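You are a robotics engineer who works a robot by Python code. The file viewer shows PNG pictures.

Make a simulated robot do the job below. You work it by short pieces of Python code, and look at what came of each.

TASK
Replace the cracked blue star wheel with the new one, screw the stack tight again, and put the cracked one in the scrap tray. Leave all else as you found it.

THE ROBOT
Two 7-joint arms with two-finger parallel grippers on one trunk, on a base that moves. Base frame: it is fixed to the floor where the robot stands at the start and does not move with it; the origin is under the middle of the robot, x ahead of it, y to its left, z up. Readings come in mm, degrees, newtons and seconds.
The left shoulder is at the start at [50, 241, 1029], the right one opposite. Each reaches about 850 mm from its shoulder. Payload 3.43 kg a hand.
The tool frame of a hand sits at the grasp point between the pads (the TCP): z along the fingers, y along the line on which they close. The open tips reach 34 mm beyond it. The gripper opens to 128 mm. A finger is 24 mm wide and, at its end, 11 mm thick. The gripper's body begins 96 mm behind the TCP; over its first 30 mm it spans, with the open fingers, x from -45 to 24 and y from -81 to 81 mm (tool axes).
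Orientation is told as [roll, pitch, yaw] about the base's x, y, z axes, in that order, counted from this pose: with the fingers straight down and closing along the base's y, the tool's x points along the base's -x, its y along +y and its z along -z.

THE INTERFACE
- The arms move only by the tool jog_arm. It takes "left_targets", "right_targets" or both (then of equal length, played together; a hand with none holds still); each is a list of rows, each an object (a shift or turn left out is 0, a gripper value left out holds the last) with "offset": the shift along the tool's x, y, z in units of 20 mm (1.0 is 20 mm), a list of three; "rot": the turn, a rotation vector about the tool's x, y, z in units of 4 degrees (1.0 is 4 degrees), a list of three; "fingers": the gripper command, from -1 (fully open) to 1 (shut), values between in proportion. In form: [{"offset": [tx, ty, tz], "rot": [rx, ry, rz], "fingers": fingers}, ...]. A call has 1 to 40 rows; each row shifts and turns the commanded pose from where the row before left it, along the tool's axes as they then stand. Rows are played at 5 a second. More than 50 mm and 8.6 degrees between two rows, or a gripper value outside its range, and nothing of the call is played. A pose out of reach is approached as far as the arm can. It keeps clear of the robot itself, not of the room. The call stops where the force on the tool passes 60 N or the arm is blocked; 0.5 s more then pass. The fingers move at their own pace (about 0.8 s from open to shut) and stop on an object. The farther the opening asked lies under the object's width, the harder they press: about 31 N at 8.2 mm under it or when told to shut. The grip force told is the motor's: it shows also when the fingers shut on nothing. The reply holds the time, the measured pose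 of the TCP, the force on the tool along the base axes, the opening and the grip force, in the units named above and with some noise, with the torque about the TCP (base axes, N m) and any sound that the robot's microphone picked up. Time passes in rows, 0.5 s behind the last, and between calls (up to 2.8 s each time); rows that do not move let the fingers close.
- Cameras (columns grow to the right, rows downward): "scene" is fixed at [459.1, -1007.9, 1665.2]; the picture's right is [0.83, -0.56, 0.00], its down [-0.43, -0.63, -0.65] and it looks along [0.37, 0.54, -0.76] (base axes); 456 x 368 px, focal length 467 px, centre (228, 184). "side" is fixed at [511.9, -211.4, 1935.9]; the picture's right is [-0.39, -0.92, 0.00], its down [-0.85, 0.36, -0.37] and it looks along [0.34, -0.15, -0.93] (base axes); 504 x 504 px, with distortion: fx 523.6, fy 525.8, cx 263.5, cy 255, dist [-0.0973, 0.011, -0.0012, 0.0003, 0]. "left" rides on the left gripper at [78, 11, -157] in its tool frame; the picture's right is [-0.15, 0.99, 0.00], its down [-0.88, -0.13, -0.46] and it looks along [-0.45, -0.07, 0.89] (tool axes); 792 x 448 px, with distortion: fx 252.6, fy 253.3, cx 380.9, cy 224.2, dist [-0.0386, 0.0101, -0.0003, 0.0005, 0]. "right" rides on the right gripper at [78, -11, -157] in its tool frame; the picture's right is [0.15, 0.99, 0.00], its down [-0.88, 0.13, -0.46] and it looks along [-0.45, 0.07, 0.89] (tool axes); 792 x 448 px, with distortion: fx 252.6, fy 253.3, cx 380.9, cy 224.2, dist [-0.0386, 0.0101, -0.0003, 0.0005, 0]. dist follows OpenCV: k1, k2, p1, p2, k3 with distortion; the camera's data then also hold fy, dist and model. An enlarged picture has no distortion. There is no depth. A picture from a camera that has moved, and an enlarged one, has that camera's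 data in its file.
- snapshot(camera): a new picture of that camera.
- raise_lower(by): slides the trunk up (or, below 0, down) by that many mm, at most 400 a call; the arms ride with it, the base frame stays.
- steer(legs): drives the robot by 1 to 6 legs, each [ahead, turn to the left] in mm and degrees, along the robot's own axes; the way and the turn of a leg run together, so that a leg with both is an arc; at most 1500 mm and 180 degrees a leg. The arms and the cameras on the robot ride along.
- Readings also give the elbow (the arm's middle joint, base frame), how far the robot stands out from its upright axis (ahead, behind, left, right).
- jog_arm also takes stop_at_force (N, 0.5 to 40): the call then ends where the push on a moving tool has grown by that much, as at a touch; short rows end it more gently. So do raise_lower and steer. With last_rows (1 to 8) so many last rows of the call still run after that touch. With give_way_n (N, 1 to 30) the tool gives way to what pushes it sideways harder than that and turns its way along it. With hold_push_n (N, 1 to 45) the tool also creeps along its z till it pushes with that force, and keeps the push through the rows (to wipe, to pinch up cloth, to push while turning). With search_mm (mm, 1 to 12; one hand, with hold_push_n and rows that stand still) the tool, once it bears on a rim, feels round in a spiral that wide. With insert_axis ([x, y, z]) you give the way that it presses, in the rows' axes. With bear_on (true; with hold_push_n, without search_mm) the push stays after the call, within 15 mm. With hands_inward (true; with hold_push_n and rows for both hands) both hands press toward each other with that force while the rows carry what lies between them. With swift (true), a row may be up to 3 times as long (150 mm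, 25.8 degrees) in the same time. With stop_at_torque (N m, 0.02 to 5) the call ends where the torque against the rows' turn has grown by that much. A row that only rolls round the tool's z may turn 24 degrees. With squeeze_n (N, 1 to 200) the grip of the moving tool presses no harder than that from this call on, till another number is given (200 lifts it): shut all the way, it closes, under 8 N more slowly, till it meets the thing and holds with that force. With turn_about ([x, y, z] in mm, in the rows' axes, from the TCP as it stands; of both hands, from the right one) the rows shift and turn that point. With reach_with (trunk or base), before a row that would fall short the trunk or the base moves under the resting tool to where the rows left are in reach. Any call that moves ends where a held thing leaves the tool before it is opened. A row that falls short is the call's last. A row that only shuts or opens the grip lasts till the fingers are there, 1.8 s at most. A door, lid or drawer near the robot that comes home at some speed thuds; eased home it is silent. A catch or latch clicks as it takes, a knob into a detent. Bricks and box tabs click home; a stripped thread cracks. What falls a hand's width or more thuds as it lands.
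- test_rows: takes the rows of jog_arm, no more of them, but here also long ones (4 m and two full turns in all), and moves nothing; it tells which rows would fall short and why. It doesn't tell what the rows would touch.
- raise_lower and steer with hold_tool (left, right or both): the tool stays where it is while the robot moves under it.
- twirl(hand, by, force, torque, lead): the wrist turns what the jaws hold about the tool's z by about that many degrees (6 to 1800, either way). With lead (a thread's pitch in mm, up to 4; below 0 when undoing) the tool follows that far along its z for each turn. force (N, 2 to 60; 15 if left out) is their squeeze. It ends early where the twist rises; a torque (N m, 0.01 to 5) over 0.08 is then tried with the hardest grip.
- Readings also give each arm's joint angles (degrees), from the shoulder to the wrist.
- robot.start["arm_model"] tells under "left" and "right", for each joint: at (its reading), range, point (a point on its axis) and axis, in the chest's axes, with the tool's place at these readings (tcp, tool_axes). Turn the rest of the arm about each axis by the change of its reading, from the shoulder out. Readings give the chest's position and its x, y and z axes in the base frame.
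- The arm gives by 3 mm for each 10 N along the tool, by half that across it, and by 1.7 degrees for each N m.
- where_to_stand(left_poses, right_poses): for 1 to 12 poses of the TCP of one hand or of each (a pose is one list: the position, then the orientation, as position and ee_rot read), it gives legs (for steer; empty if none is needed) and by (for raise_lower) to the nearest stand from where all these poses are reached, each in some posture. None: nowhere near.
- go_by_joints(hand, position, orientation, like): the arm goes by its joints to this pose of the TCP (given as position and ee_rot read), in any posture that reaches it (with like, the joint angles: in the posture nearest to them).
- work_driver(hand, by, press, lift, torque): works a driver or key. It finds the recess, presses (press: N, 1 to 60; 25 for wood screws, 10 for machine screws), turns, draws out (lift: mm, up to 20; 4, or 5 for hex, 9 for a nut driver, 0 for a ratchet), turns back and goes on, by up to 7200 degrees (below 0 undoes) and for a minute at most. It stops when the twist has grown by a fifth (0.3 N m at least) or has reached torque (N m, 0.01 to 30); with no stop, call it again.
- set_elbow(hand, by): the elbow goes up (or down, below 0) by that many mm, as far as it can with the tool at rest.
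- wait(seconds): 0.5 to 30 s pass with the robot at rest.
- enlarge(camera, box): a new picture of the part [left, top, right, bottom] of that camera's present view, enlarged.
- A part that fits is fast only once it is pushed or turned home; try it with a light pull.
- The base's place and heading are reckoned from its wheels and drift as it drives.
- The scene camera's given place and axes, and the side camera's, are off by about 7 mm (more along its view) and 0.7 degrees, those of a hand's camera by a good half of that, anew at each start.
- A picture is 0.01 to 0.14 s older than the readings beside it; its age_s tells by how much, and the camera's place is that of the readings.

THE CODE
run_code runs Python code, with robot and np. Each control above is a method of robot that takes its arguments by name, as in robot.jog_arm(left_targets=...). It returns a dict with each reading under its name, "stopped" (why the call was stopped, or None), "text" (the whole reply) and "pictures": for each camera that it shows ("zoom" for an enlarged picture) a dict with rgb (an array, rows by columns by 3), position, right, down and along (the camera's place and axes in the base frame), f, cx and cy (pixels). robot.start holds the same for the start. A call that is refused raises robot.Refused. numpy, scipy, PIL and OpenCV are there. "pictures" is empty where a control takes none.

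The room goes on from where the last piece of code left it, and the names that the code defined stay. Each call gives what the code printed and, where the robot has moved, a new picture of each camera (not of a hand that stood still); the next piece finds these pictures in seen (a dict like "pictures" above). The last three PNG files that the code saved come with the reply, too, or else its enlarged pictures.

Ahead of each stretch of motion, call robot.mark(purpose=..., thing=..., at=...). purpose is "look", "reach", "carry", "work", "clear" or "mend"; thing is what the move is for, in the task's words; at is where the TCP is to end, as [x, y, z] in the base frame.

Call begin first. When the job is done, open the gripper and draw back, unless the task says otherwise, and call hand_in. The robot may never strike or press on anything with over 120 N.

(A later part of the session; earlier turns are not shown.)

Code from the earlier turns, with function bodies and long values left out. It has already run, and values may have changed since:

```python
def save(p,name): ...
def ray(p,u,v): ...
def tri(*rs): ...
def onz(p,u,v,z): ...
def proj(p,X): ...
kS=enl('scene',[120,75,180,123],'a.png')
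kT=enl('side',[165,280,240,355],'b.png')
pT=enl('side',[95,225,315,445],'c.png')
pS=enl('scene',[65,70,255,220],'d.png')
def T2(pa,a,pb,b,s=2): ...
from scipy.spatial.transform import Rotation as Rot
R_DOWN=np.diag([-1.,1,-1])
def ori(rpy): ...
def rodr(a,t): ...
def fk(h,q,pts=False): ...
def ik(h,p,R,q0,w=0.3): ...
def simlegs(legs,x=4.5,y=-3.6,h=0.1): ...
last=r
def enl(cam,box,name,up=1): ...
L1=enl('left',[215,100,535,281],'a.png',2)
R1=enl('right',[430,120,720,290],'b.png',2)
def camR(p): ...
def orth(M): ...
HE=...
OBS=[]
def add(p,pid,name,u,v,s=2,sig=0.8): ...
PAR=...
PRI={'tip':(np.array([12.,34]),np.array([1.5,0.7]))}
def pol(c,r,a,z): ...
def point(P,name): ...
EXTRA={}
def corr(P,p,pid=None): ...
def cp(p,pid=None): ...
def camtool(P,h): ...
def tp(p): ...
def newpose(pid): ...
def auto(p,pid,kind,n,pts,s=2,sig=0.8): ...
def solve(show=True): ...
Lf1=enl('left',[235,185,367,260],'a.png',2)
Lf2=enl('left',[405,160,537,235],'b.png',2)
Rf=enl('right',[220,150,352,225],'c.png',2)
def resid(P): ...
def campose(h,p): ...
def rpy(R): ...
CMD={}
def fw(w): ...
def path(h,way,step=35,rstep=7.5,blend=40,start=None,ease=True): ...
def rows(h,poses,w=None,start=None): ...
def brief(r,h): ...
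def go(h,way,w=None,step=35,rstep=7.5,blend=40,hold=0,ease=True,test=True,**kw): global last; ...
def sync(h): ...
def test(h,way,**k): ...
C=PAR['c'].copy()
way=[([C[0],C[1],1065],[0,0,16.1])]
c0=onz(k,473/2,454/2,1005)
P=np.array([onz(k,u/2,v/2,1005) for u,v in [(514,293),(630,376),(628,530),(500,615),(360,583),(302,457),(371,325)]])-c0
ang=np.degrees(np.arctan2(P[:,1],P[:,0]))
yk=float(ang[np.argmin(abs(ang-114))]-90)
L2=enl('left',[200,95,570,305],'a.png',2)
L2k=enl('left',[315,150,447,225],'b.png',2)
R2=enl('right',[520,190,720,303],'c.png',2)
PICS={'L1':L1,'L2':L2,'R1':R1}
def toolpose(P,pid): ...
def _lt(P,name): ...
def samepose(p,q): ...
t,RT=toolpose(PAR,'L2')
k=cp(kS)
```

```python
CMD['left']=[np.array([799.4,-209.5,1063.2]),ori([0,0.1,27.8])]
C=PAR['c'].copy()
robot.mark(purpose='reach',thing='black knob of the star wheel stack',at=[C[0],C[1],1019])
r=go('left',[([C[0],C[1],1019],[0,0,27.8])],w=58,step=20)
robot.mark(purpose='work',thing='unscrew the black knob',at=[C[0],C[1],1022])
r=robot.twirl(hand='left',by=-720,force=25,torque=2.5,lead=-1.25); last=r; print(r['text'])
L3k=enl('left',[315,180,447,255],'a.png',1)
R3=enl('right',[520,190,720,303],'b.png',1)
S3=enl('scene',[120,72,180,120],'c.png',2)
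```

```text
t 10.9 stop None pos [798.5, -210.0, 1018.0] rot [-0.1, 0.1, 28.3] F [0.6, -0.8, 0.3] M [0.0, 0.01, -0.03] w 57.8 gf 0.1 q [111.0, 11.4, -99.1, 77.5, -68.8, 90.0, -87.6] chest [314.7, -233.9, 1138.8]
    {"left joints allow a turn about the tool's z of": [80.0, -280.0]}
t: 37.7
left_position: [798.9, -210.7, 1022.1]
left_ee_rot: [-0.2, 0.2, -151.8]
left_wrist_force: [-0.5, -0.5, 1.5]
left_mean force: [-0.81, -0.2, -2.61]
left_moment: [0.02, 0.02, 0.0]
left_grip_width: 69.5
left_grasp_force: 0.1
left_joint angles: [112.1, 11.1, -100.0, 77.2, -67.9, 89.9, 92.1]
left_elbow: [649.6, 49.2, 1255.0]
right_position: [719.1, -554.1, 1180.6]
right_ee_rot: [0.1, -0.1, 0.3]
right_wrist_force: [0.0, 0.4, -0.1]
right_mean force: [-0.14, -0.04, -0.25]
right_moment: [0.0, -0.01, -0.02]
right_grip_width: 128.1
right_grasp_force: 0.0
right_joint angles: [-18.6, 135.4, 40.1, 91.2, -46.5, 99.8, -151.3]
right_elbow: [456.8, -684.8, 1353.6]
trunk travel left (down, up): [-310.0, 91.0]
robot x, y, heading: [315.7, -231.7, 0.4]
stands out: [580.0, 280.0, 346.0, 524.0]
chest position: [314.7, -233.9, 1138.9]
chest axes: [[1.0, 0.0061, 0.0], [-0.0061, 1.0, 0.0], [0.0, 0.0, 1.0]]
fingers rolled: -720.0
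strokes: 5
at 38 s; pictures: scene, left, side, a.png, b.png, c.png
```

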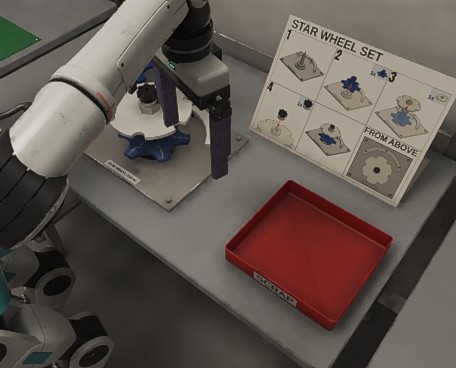

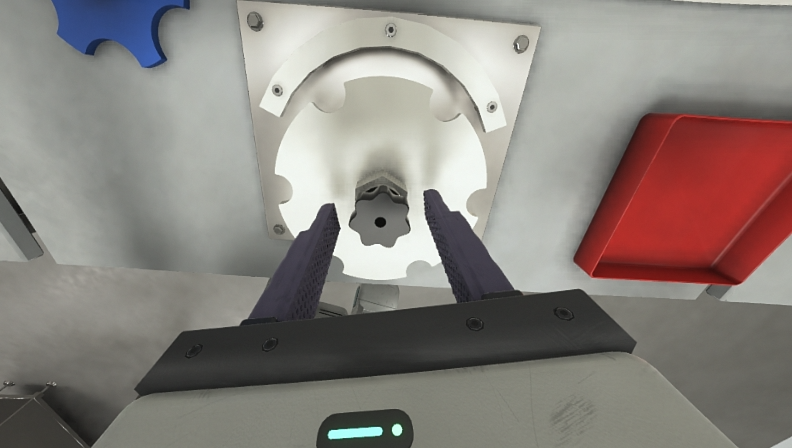

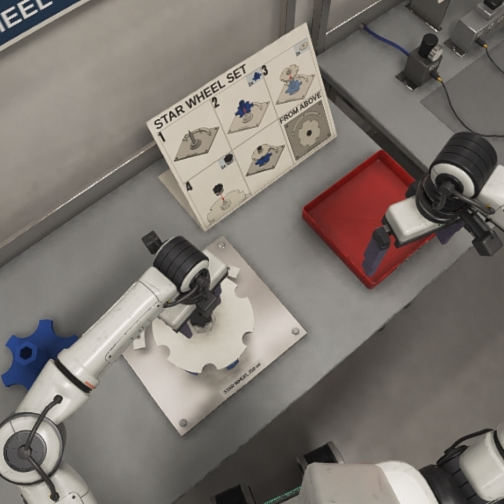

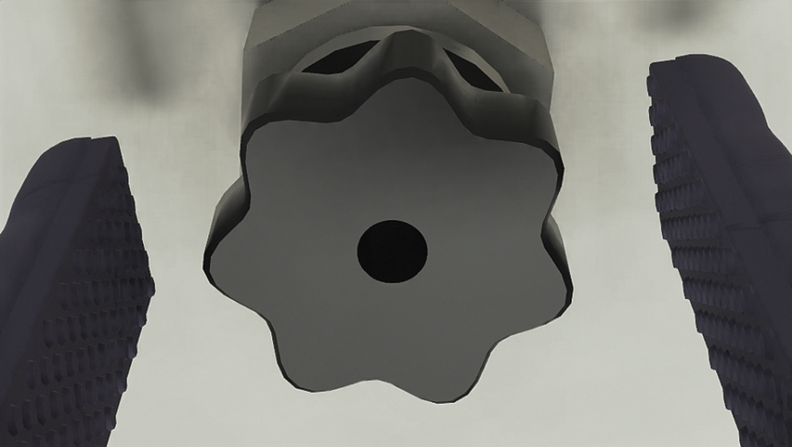

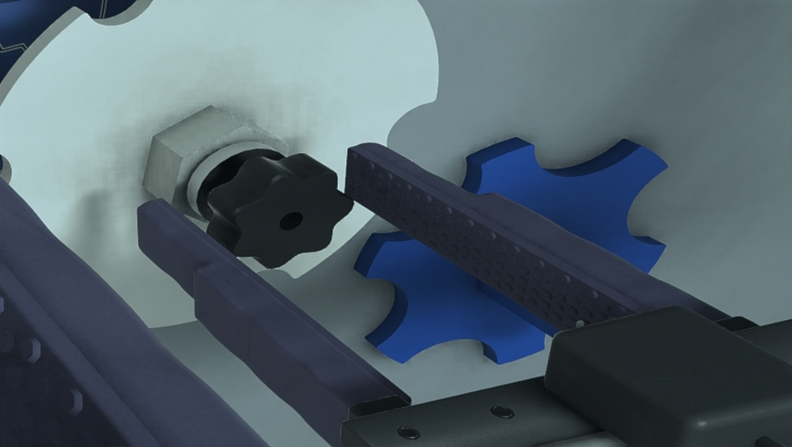

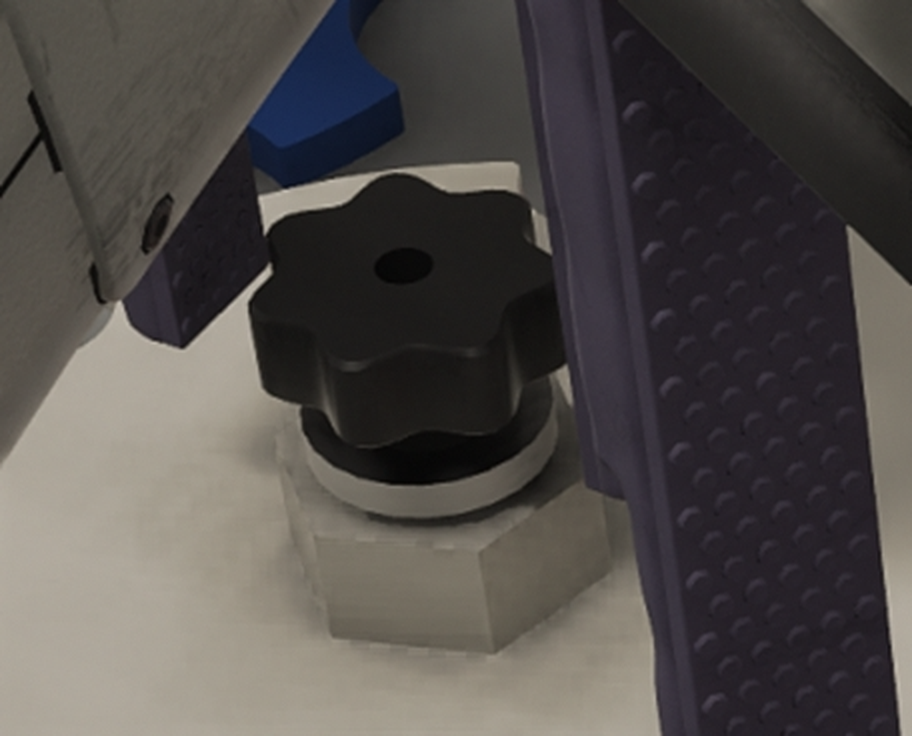

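```python
L3=enl('left',[130,0,640,288],'a.png',2)
robot.mark(purpose='work',thing='unscrew the black knob',at=[C[0],C[1],1028])
r=robot.twirl(hand='left',by=-1800,force=20,lead=-1.25); last=r; brief(r,'left')
S4=enl('scene',[120,72,180,120],'c.png',2)
```

```text
t 70.5 stop it has come off its thread and is still held pos [799.4, -209.7, 1029.2] rot [-0.5, -0.2, -72.7] F [0.1, -0.2, -1.0] M [0.01, 0.0, 0.01] w 45.8 gf 17.7 q [108.1, 11.8, -93.0, 76.7, -72.4, 94.6, 172.1] chest [314.8, -233.9, 1138.8]
    {'fingers rolled': -800.0, 'strokes': 5}
at 71 s; pictures: scene, left, side, a.png, c.png
```

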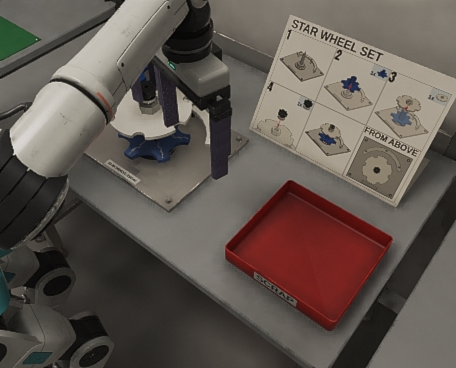

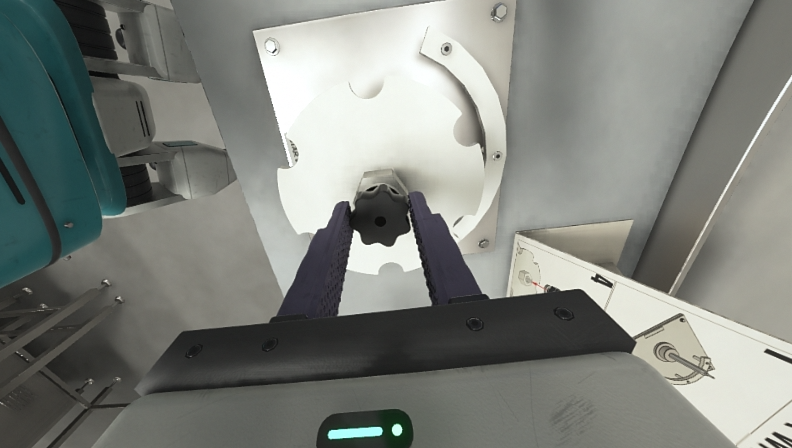

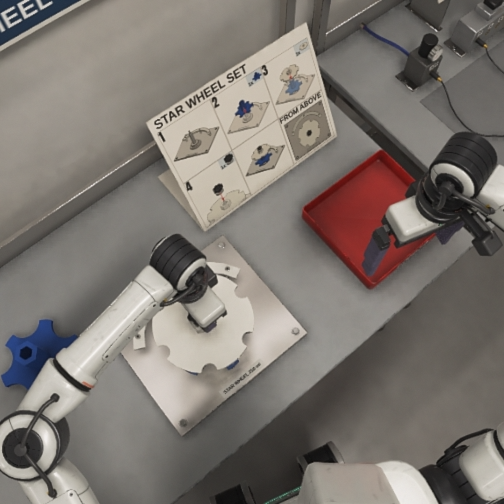

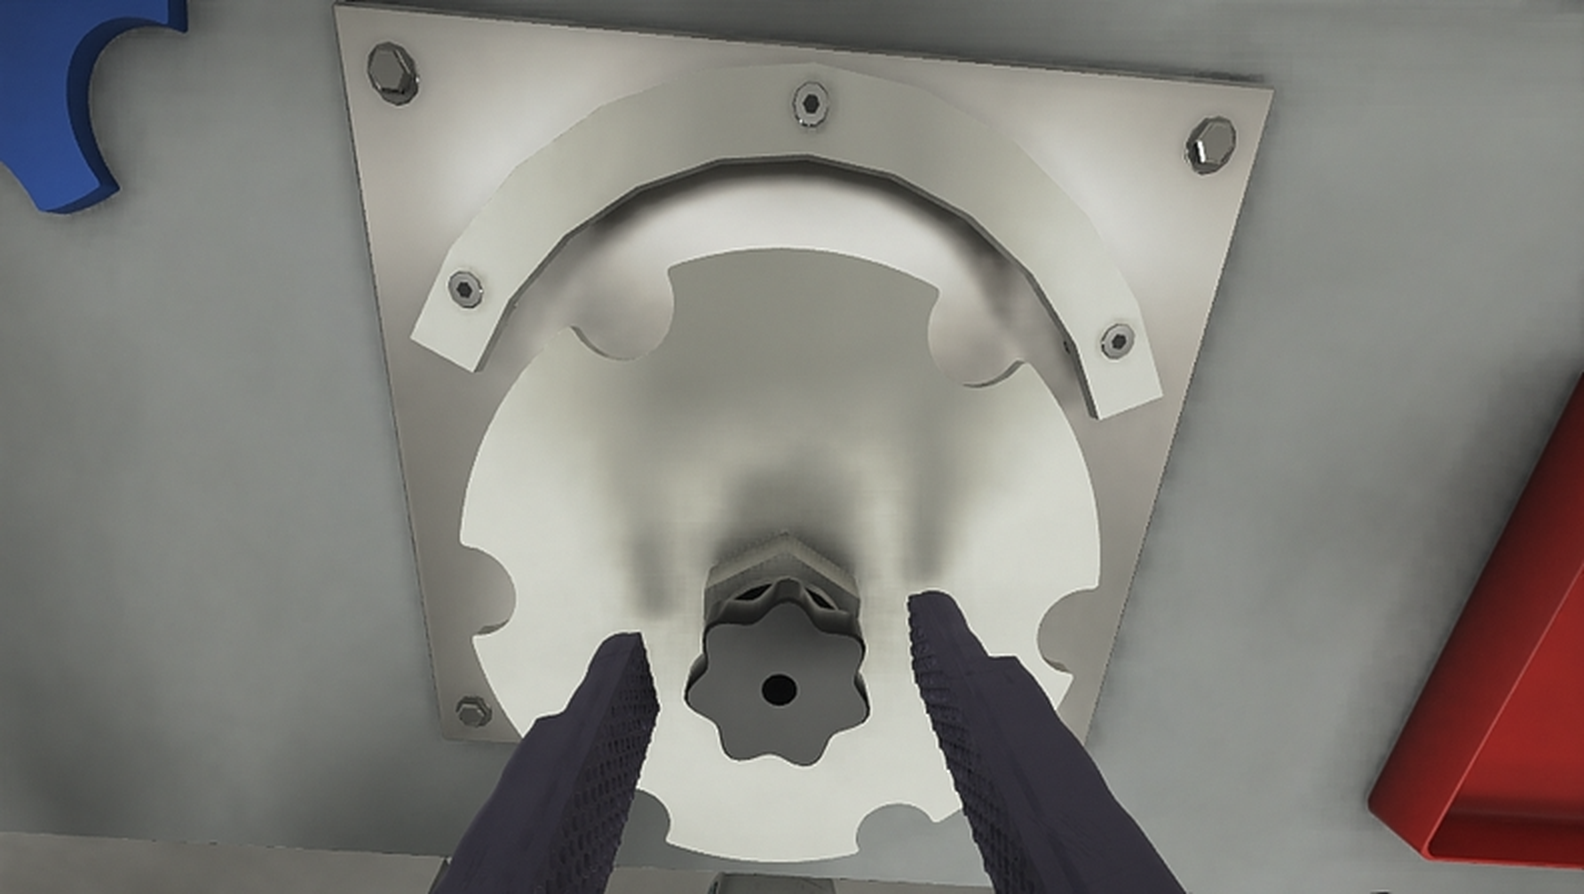

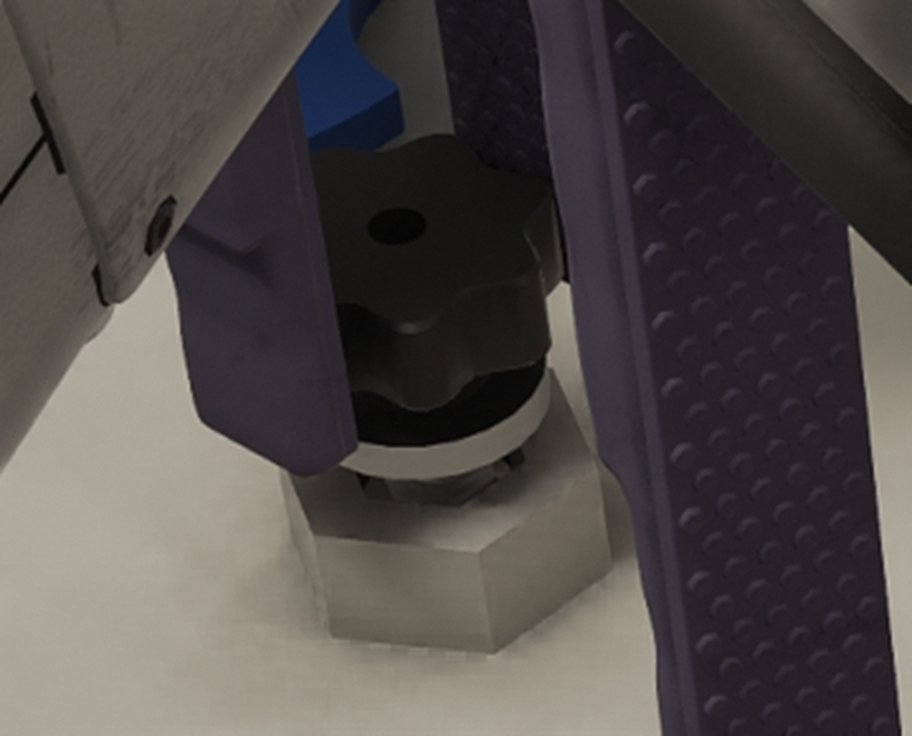

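```python
newpose('L3'); PICS['L3']=L3
auto(L3,'L3','w',12,[(668,267),(938,288),(1027,363),(1098,587),(1072,675),(932,822),(858,852),(666,841),(473,636),(461,544),(570,328)])
for nme,uv in dict(FL=(387,66),FR=(1217,140),NL=(470,714)).items(): add(L3,'L3',('bolt',nme),*uv)
solve(False)
for k_ in ('c','th','zk','zw','zh','n','thn','zn','znd','cam_left'): print(k_,np.round(PAR[k_],2).tolist())
L4k=enl('left',[315,180,447,255],'a.png',1)
knob_off=(last['left_position'],last['left_ee_rot'],campose('left',L4k))
print(knob_off[2][0],rpy(knob_off[2][1]))
def sync2(h,p):
    t,R=campose(h,p); CMD[h]=[(t+np.array(last[h+'_position']))/2,orth(R+ori(last[h+'_ee_rot']))]
sync2('left',L4k); p0=CMD['left'][0].copy(); KP=np.array([795.,15])
robot.mark(purpose='carry',thing='black knob, set aside on the table',at=[795,15,867])
r=go('left',[([p0[0],p0[1],1075],[0,0,-80]),([KP[0],KP[1]-40,1050],[0,0,-88]),([KP[0],KP[1],960],[0,0,-90]),([KP[0],KP[1],877],[0,0,-90])],blend=22,step=32)
if not r['stopped']:
    r=go('left',[([KP[0],KP[1],860],None)],step=2.5,ease=False,stop_at_force=3)
L5=enl('left',[250,130,514,280],'b.png',1)
R5=enl('right',[560,170,720,260],'c.png',1)
```

```text
rms 0.6836737753112868
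 bad right R1 ('bolt', 'NL') [-0.1  2.8]
 bad scene None ('w', 8) [-0.7 -2.5]
c [799.46, -210.43]
th [16.02]
zk [1006.75]
zw [954.74]
zh [974.64]
n [891.44, 143.24]
thn [38.11]
zn [907.49]
znd [832.24]
cam_left [-0.29, -5.36, 0.79, 0.11, 0.24, -0.04]
[ 800.1 -209.9 1029.7] [ -0.4  -0.3 -72.7]
t 73.9 stop None pos [792.8, 14.9, 875.6] rot [-0.3, -0.1, -89.5] F [-0.5, 0.0, -0.4] M [-0.02, 0.0, -0.02] w 45.9 gf 30.2 q [95.1, 48.1, -101.8, 97.9, -87.5, 81.6, 139.5] chest [314.8, -233.9, 1138.8]
    {"left joints allow a turn about the tool's z of": [310.0, -30.0]}
t 75.8 stop stopped in row 7 (left hand): the force on the tool changed by as much as was asked; the commanded pose now lies on the row's line, as far along as the tool got pos [793.0, 14.6, 864.8] rot [-0.2, -0.1, -89.9] F [0.2, -0.4, 0.1] M [-0.03, 0.01, 0.02] w 45.9 gf 30.2 q [93.9, 47.9, -102.1, 97.6, -88.4, 80.5, 139.0] chest [314.7, -234.0, 1138.7]
    {"left joints allow a turn about the tool's z of": [310.0, -30.0], 'stopped in row 7 (left hand)': "the force on the tool changed by as much as was asked; the commanded pose now lies on the row's line, as far along as the tool got"}
at 76 s; pictures: scene, left, side, a.png, b.png, c.png
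```

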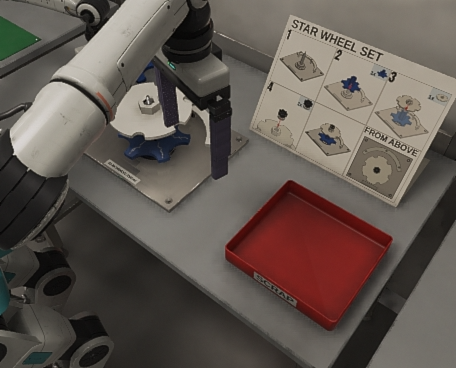

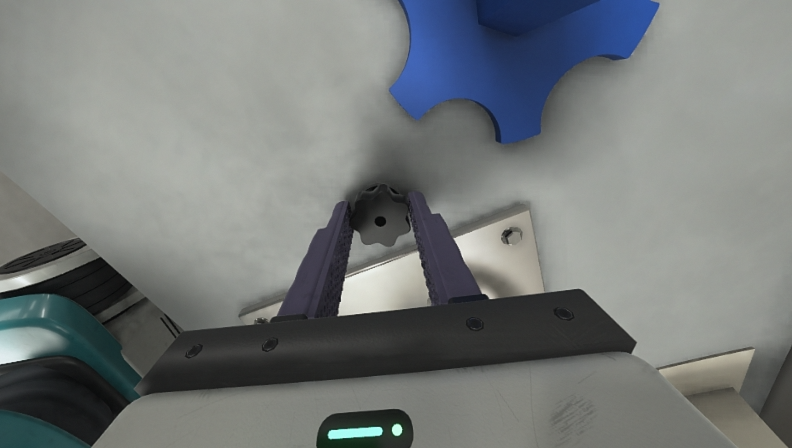

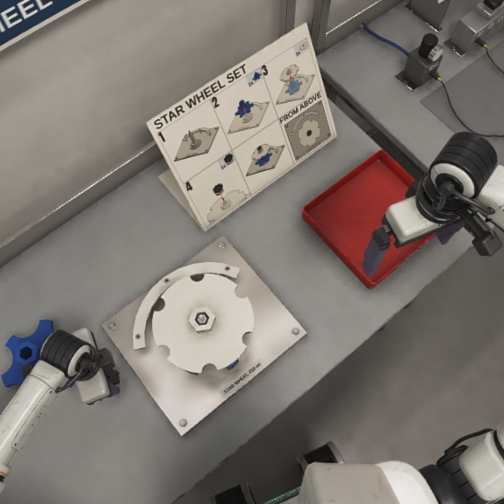

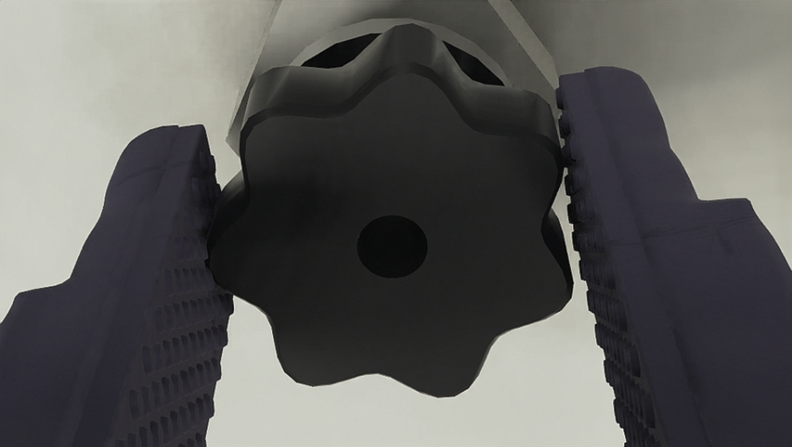

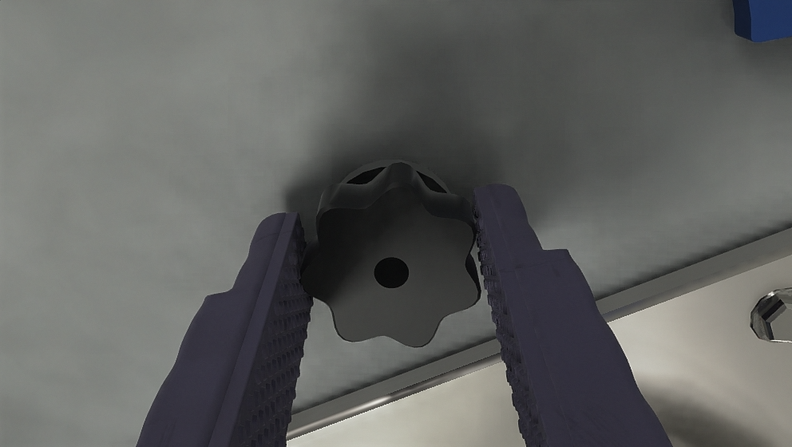

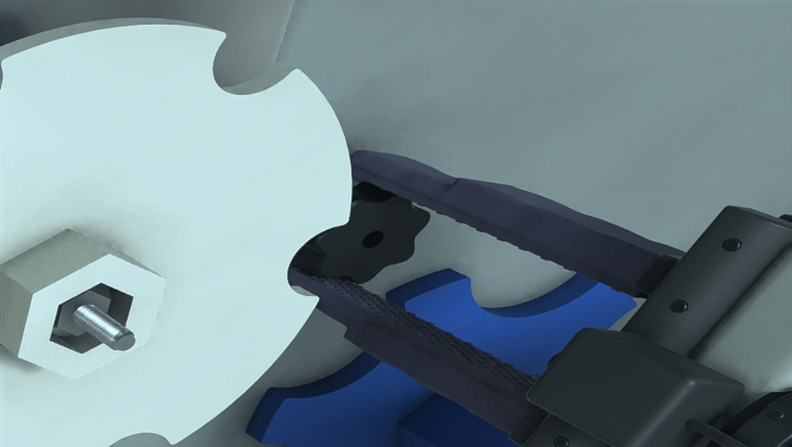

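```python
T5=enl('side',[182,298,222,338],'a.png',1)
S5=enl('scene',[128,85,168,117],'b.png',2)
sync2('left',L5); knob_set=[CMD['left'][0].copy(),rpy(CMD['left'][1])]; print(knob_set)
C=PAR['c'].copy(); p0=CMD['left'][0].copy()
def grip(h,w,hold=0,**kw):
    global last
    r=robot.jog_arm(**{h+'_targets':[{'fingers':fw(w)}]+[{'offset':[0,0,0]}]*hold},**kw); last=r; brief(r,h); return r
robot.mark(purpose='clear',thing='black knob',at=[p0[0],p0[1],p0[2]])
r=grip('left',62)
robot.mark(purpose='reach',thing='white wheel hub',at=[C[0],C[1],991.5])
r=go('left',[([p0[0],p0[1],1000],[0,0,-93]),([p0[0]+2,p0[1]-70,1055],[0,0,-97]),([C[0],C[1],1055],[0,0,-104]),([C[0],C[1],1003],[0,0,-104])],blend=22,step=35)
L6=enl('left',[130,10,640,298],'c.png',2)
L6k=enl('left',[315,165,447,240],'d.png',2)
```

```text
[array([793.1,  14.3, 865.2]), array([ -0.2,  -0.1, -90. ])]
t 76.6 stop None pos [792.9, 16.4, 864.7] rot [-0.2, -0.1, -89.8] F [-0.3, -0.3, 0.1] M [-0.02, 0.0, 0.0] w 62.0 gf 0.0 q [93.9, 48.1, -102.1, 97.8, -88.4, 80.5, 139.0] chest [314.7, -233.9, 1138.8]
    {'left_mean force': [0.06, -0.21, 0.11], 'right_mean force': [-0.44, 0.12, 0.04], "left joints allow a turn about the tool's z of": [310.0, -30.0]}
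t 79.9 stop None pos [799.9, -210.1, 1002.3] rot [0.3, -0.2, -103.7] F [0.0, -0.9, 0.1] M [0.06, 0.0, -0.02] w 62.0 gf 0.0 q [105.0, 12.2, -93.1, 78.6, -75.7, 92.9, 142.3] chest [314.8, -233.9, 1138.1]
    {"left joints allow a turn about the tool's z of": [310.0, -30.0]}
at 80 s; pictures: scene, left, side, b.png, c.png, d.png
```

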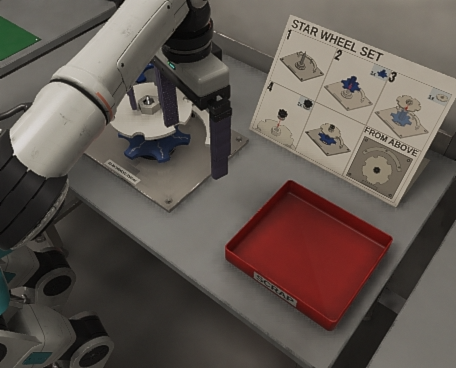

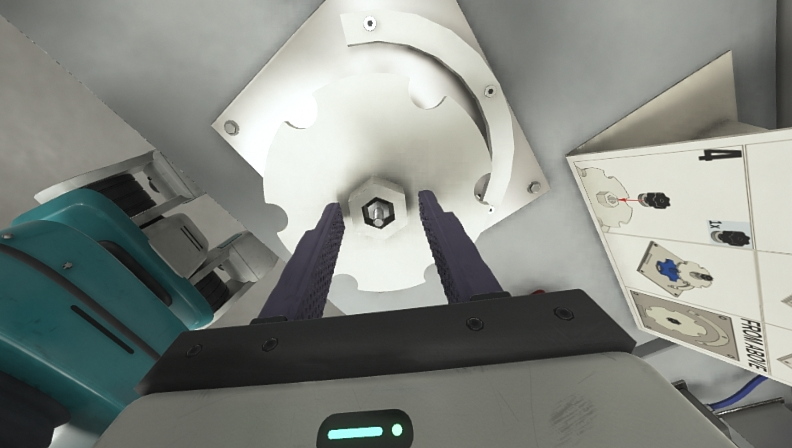

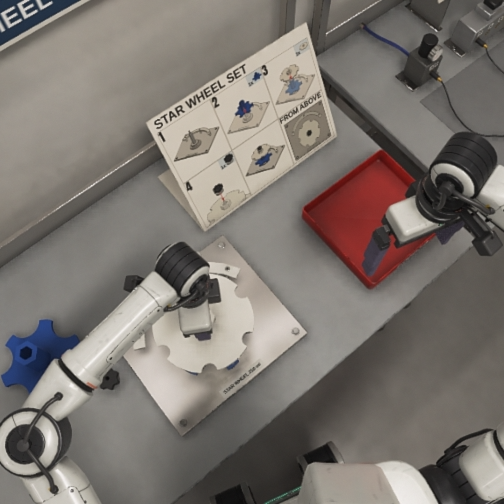

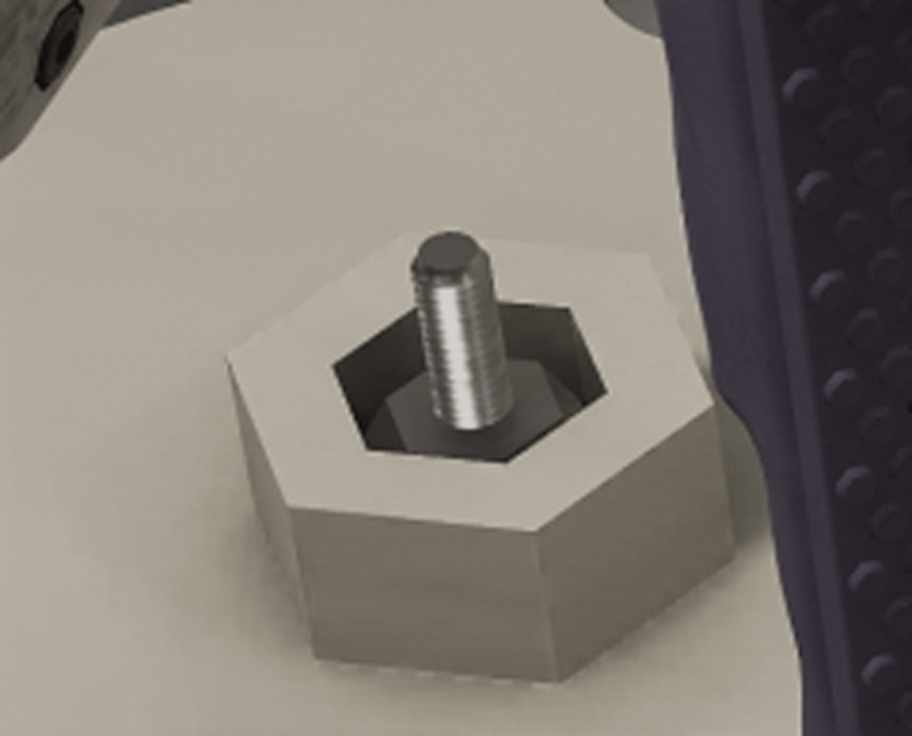

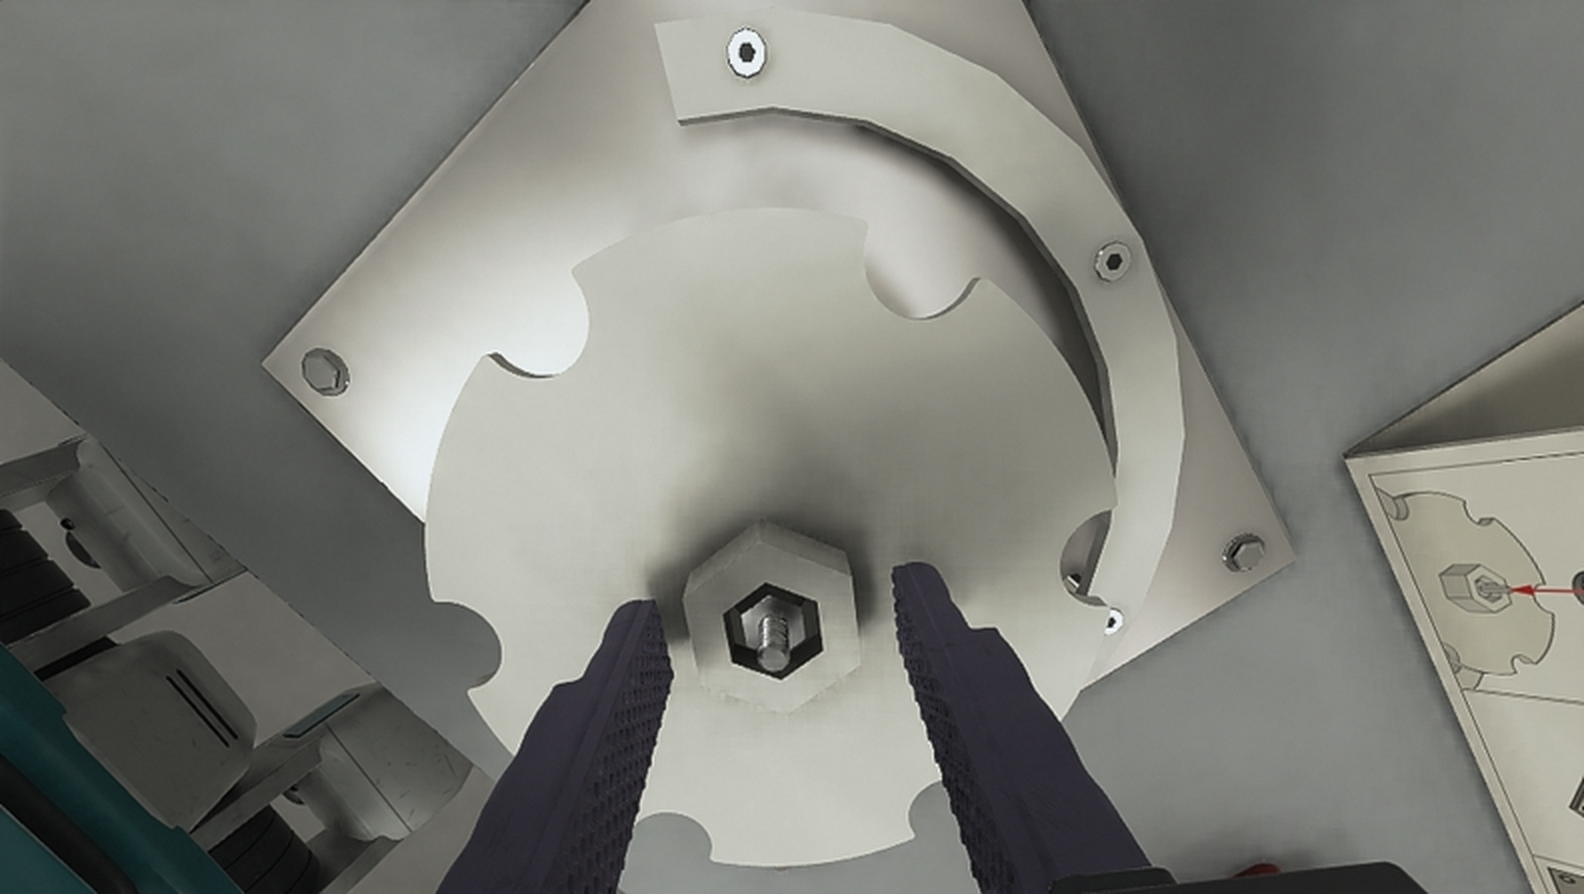

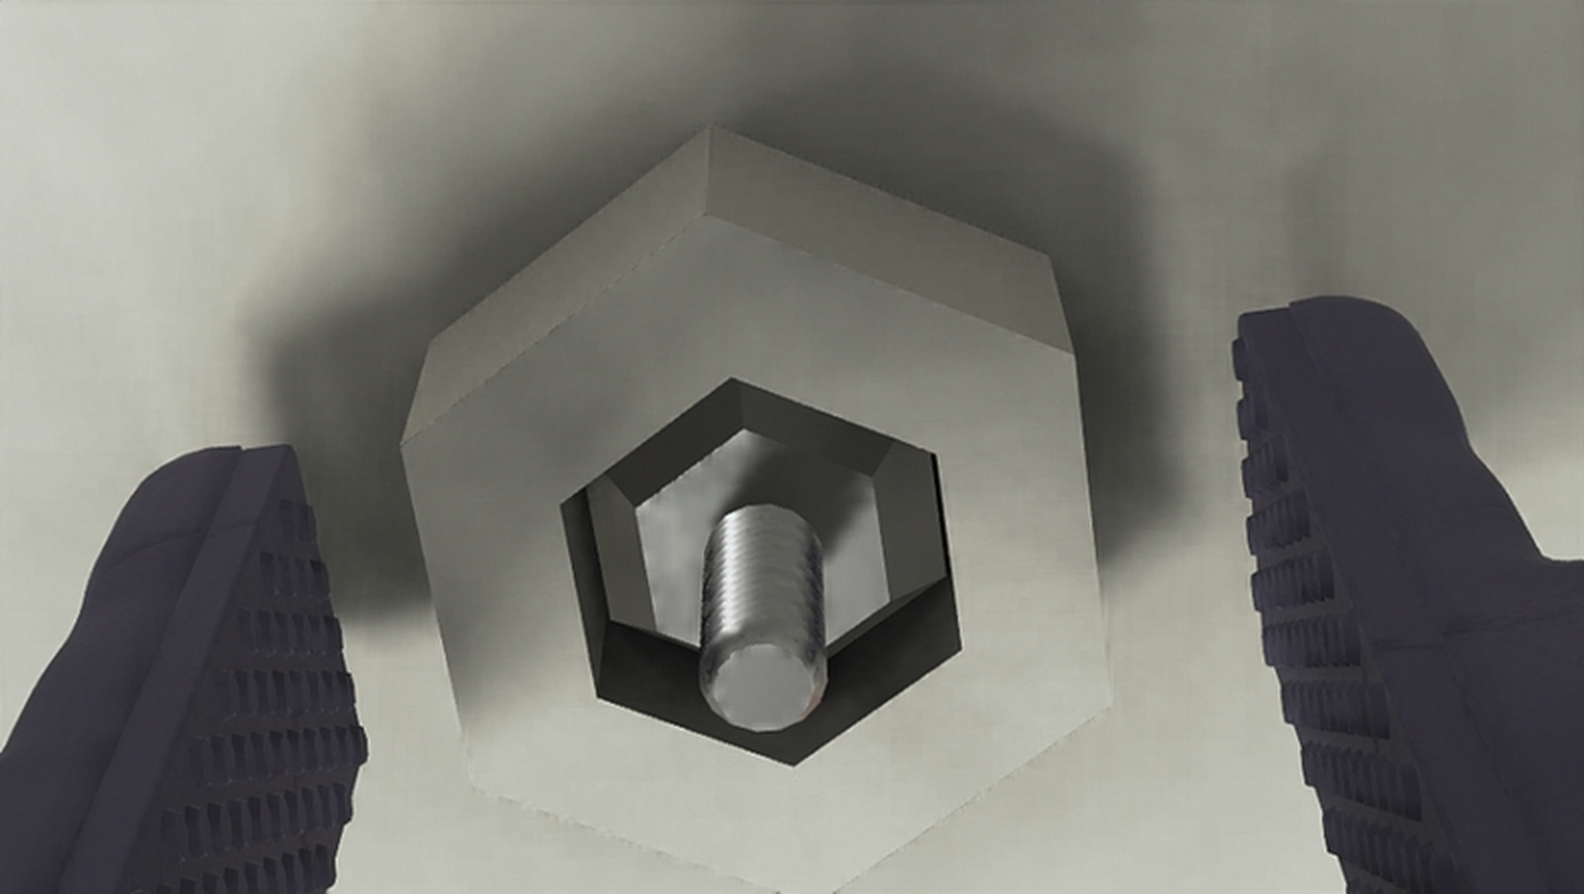

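View /workdir/runs/start0/a.png

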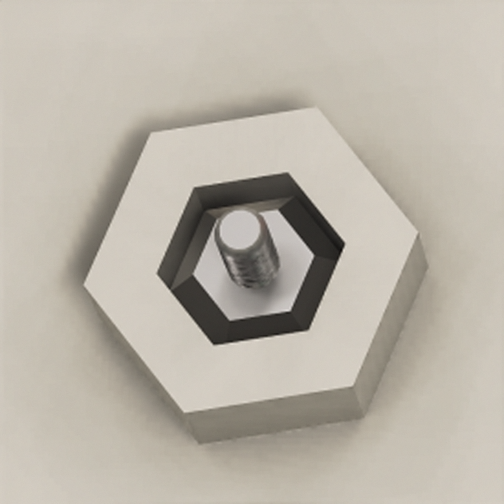

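```python
newpose('L6'); PICS['L6']=L6
PAR.update(g0=np.array([912.,-299,872]),g1=np.array([938.,-170,872]),g2=np.array([848.,-75,872]),zs=np.array([992.]),sh=np.array([9.8,970,16.]),cs=PAR['c'].copy())
EXTRA['stud']=lambda P,n: np.r_[P['cs'],P['zs']]
EXTRA['sh']=lambda P,n: pol(P['cs'],P['sh'][0],P['sh'][2]+60*n[1],P['sh'][1])
EXTRA['wi']=lambda P,n: pol(P['c'],P['rn'][1],P['th'][0]+60*n[1],P['zh'][0])
add(pS,None,('free','g0'),706,328);add(pS,None,('free','g1'),614,175)
add(pT,None,('free','g0'),611,198);add(pT,None,('free','g1'),338,251);add(pT,None,('free','g2'),205,502)
add(L1,'L1',('free','g2'),1103,584);add(Lf2,'L1',('free','g2'),400,692);add(L2,'L2',('free','g0'),429,508)
add(L3,'L3',('free','g2'),464,289);add(L3,'L3',('free','g1'),811,103);add(L3,'L3',('free','g0'),1119,341)
add(L6,'L6',('free','g2'),746,51);add(L6,'L6',('free','g1'),1114,261);add(L6,'L6',('free','g0'),1110,622)
add(L6,'L6',('bolt','NL'),320,371);add(L6,'L6',('bolt','FR'),1248,553)
auto(L6,'L6','w',12,[(572,271),(865,221),(980,278),(1116,510),(914,835),(711,859),(468,690),(433,601),(486,355)])
auto(L6k,'L6','wi',6,[(731,377),(936,454),(961,649),(794,766),(597,697),(560,504)])
auto(L6k,'L6','wh',6,[(707,213),(1074,354),(1112,706),(472,788),(401,444)],sig=1.2)
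auto(L6k,'L6','wb',6,[(712,123),(1050,257),(429,343)],sig=1.2)
auto(L6k,'L6','sh',6,[(744,429),(873,476),(891,602),(635,509)])
add(L6k,'L6',('stud',),764,687);add(S5,None,('stud',),449,254);add(T5,None,('stud',),238,229,s=1)
auto(T5,None,'sh',6,[(314,259),(292,311),(229,320),(193,274),(278,208)],s=1)
auto(T5,None,'wi',6,[(194,186),(288,172),(345,243),(308,330),(214,345),(157,273)],s=1)
auto(S5,None,'wi',6,[(332,367),(367,449),(508,463),(607,391),(570,308)])
solve(False)
for k_ in ('c','cs','th','sh','zs','zw','zh','rn','n','thn','zn','znd','cam_left','cam_right','g0','g1','g2'): print(k_,np.round(PAR[k_],2).tolist())
t,RT=toolpose(PAR,'L6'); print('tool',t,np.round(rpy(RT),2).tolist(),'CMD',CMD['left'][0], 'cam',campose('left',L6)[0])
```

```text
rms 0.7222375798725933
 bad right R1 ('bolt', 'NL') [-0.2  2.8]
 bad scene None ('w', 8) [-0.8 -2.7]
 bad left L6 ('w', 11) [ 0.  -2.6]
 bad side None ('sh', 4) [ 1.  -5.3]
c [799.52, -210.42]
cs [799.54, -210.45]
th [16.03]
sh [9.3, 970.9, 15.93]
zs [990.65]
zw [954.71]
zh [974.65]
rn [25.32, 14.34]
n [891.55, 143.43]
thn [38.1]
zn [907.33]
znd [832.05]
cam_left [-0.29, -5.19, 0.65, 0.15, 0.24, -0.04]
cam_right [0.05, 1.42, 11.07, -0.26, 0.07, 0.1]
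g0 [911.43, -301.0, 872.76]
g1 [937.97, -170.68, 872.29]
g2 [846.35, -74.22, 873.15]
tool [ 800.9 -210.8 1002.9] [0.13, -0.07, -103.75] CMD [ 799.5 -210.4 1003. ] cam [ 801.1 -211.1 1002.7]
at 80 s; pictures: none, as the robot has not moved
```

```python
OBS[:]=[o for o in OBS if not(o[0] is T5 and o[2]==('sh',4))]
C=PAR['cs'].copy(); CMD['left']=[t.copy(),RT.copy()]
r=go('left',[([C[0],C[1],991.5],[0,0,-104])],step=8,ease=False)
r=grip('left',0,hold=2)
L7k=enl('left',[315,175,447,250],'a.png',2)
k=tp(L7k); print('expected bore corners',proj(k,[pol((0,0),14.34,60*i,991.5-974.65) for i in range(6)])*2)
```

```text
t 80.8 stop None pos [799.0, -210.3, 991.5] rot [0.0, 0.5, -104.3] F [-0.1, -0.8, 0.1] M [0.03, -0.01, 0.01] w 62.0 gf 0.0 q [104.2, 12.2, -93.8, 79.4, -76.4, 92.3, 142.4] chest [314.7, -234.2, 1138.1]
    {"left joints allow a turn about the tool's z of": [310.0, -30.0]}
t 81.9 stop None pos [798.6, -209.3, 990.8] rot [-0.1, 0.2, -104.0] F [-0.2, 1.1, 0.5] M [-0.03, 0.07, -0.02] w 43.3 gf 30.8 q [104.1, 12.4, -93.7, 79.5, -76.4, 92.2, 142.6] chest [314.7, -234.0, 1138.1]
    {'left_mean force': [-0.18, 0.15, 0.09], 'right_mean force': [-0.22, -0.01, -0.17], "left joints allow a turn about the tool's z of": [310.0, -30.0]}
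expected bore corners [[752.4 322.9]
 [968.3 402.6]
 [994.5 606.3]
 [818.  727.3]
 [611.8 656. ]
 [572.7 455.7]]
at 82 s; pictures: scene, left, side, a.png
```

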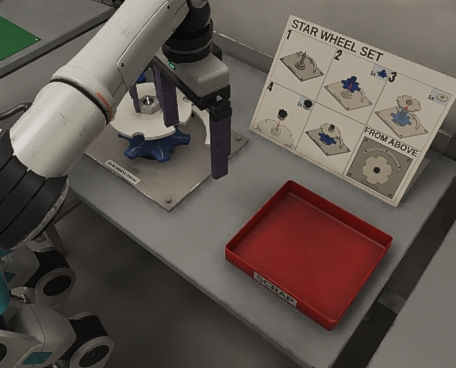

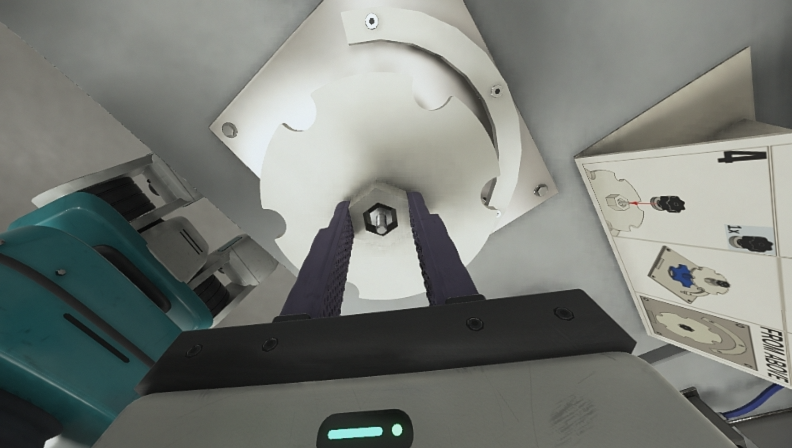

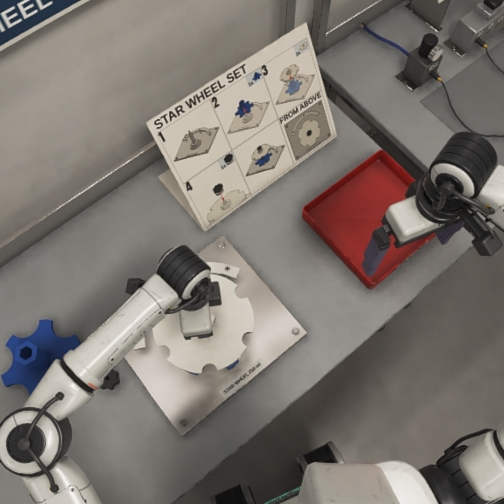

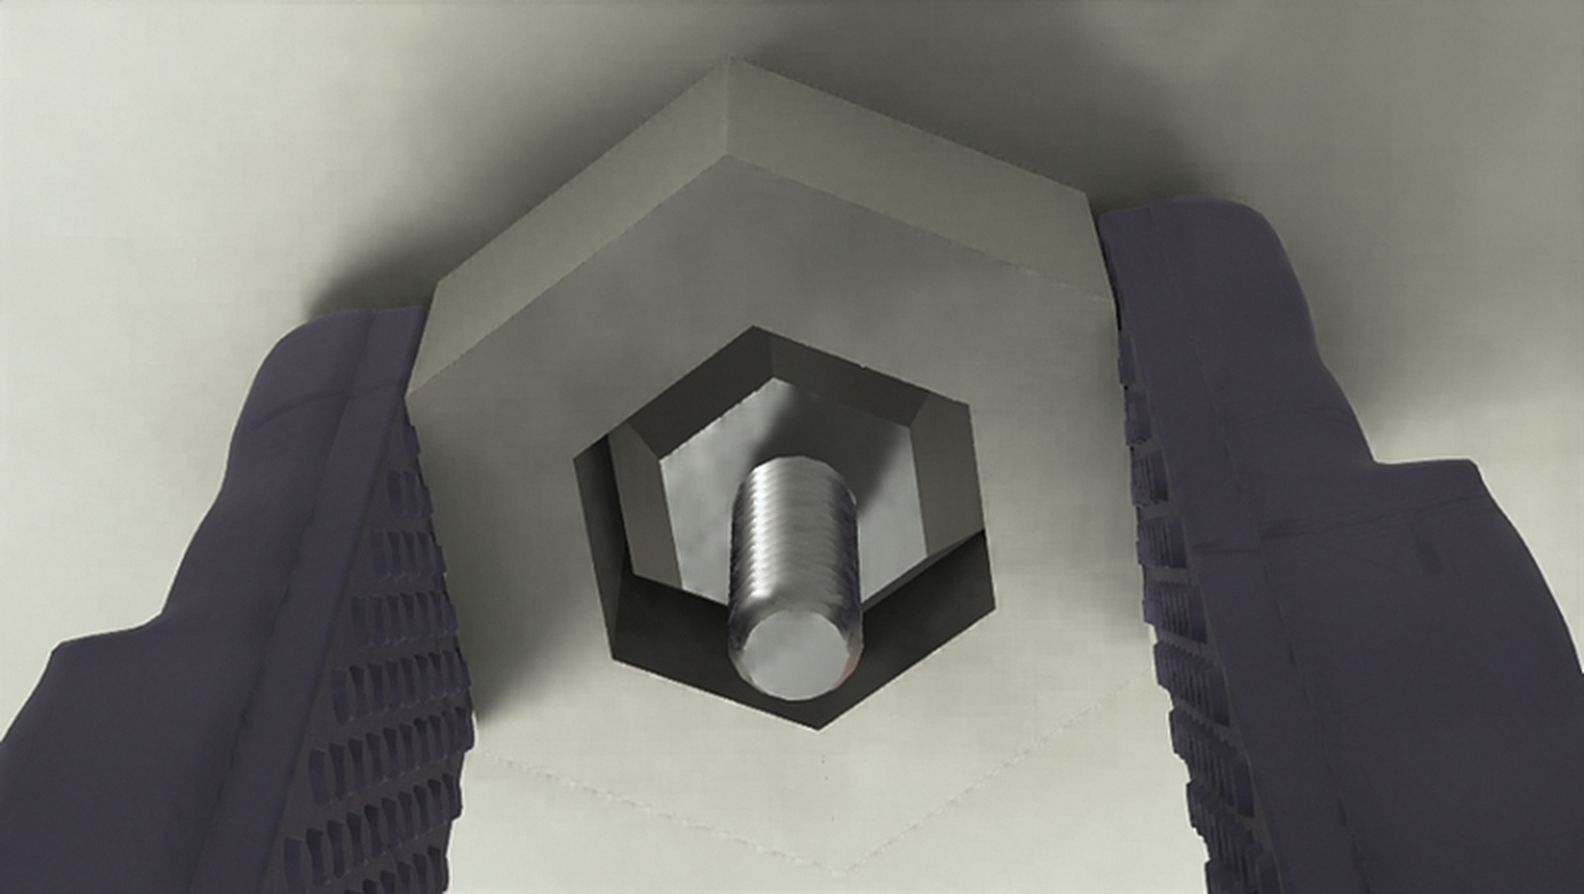

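```python
WP=np.array([660.,125])
way=[([C[0],C[1],1085],None),([WP[0]+15,WP[1]-45,1040],None),([WP[0],WP[1],960],None),([WP[0],WP[1],875],None)]
tr=test('left',way,blend=22)
if 'every row' in tr['text']:
    robot.mark(purpose='carry',thing='white wheel, set aside on the table',at=[WP[0],WP[1],865])
    r=go('left',[([C[0],C[1],1016],None)],step=5,ease=False,stop_at_force=20)
    if not r['stopped']:
        r=go('left',way,blend=22,step=30)
    if not r['stopped']:
        r=go('left',[([WP[0],WP[1],858],None)],step=2.5,ease=False,stop_at_force=4)
    L8k=enl('left',[315,175,447,250],'a.png',2)
    R8=enl('right',[430,120,720,290],'b.png',2)
```

```text
every row is in reach
t 83.3 stop None pos [798.5, -211.2, 1016.5] rot [-0.1, 0.2, -104.0] F [0.2, -0.3, -2.6] M [0.0, 0.02, 0.0] w 43.3 gf 30.7 q [106.2, 11.9, -92.3, 77.9, -74.8, 94.5, 142.0] chest [314.8, -233.9, 1138.1]
    {"left joints allow a turn about the tool's z of": [310.0, -30.0]}
t 87.9 stop None pos [659.8, 125.8, 874.6] rot [-0.1, 0.2, -104.0] F [-0.1, -0.3, -1.7] M [0.02, 0.03, -0.02] w 43.3 gf 31.1 q [91.4, 81.6, -97.7, 124.4, -93.6, 84.9, 118.6] chest [314.2, -233.3, 1139.8]
    {"left joints allow a turn about the tool's z of": [290.0, -50.0]}
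t 89.7 stop stopped in row 6 (left hand): the force on the tool changed by as much as was asked; the commanded pose now lies on the row's line, as far along as the tool got pos [659.9, 126.7, 864.8] rot [-0.1, 0.2, -104.0] F [-0.4, 0.1, -2.1] M [0.04, 0.0, 0.0] w 43.3 gf 31.0 q [90.2, 81.6, -98.2, 124.2, -94.7, 83.6, 118.5] chest [314.1, -233.4, 1139.8]
    {"left joints allow a turn about the tool's z of": [290.0, -50.0], 'stopped in row 6 (left hand)': "the force on the tool changed by as much as was asked; the commanded pose now lies on the row's line, as far along as the tool got"}
at 90 s; pictures: scene, left, side, a.png, b.png
```

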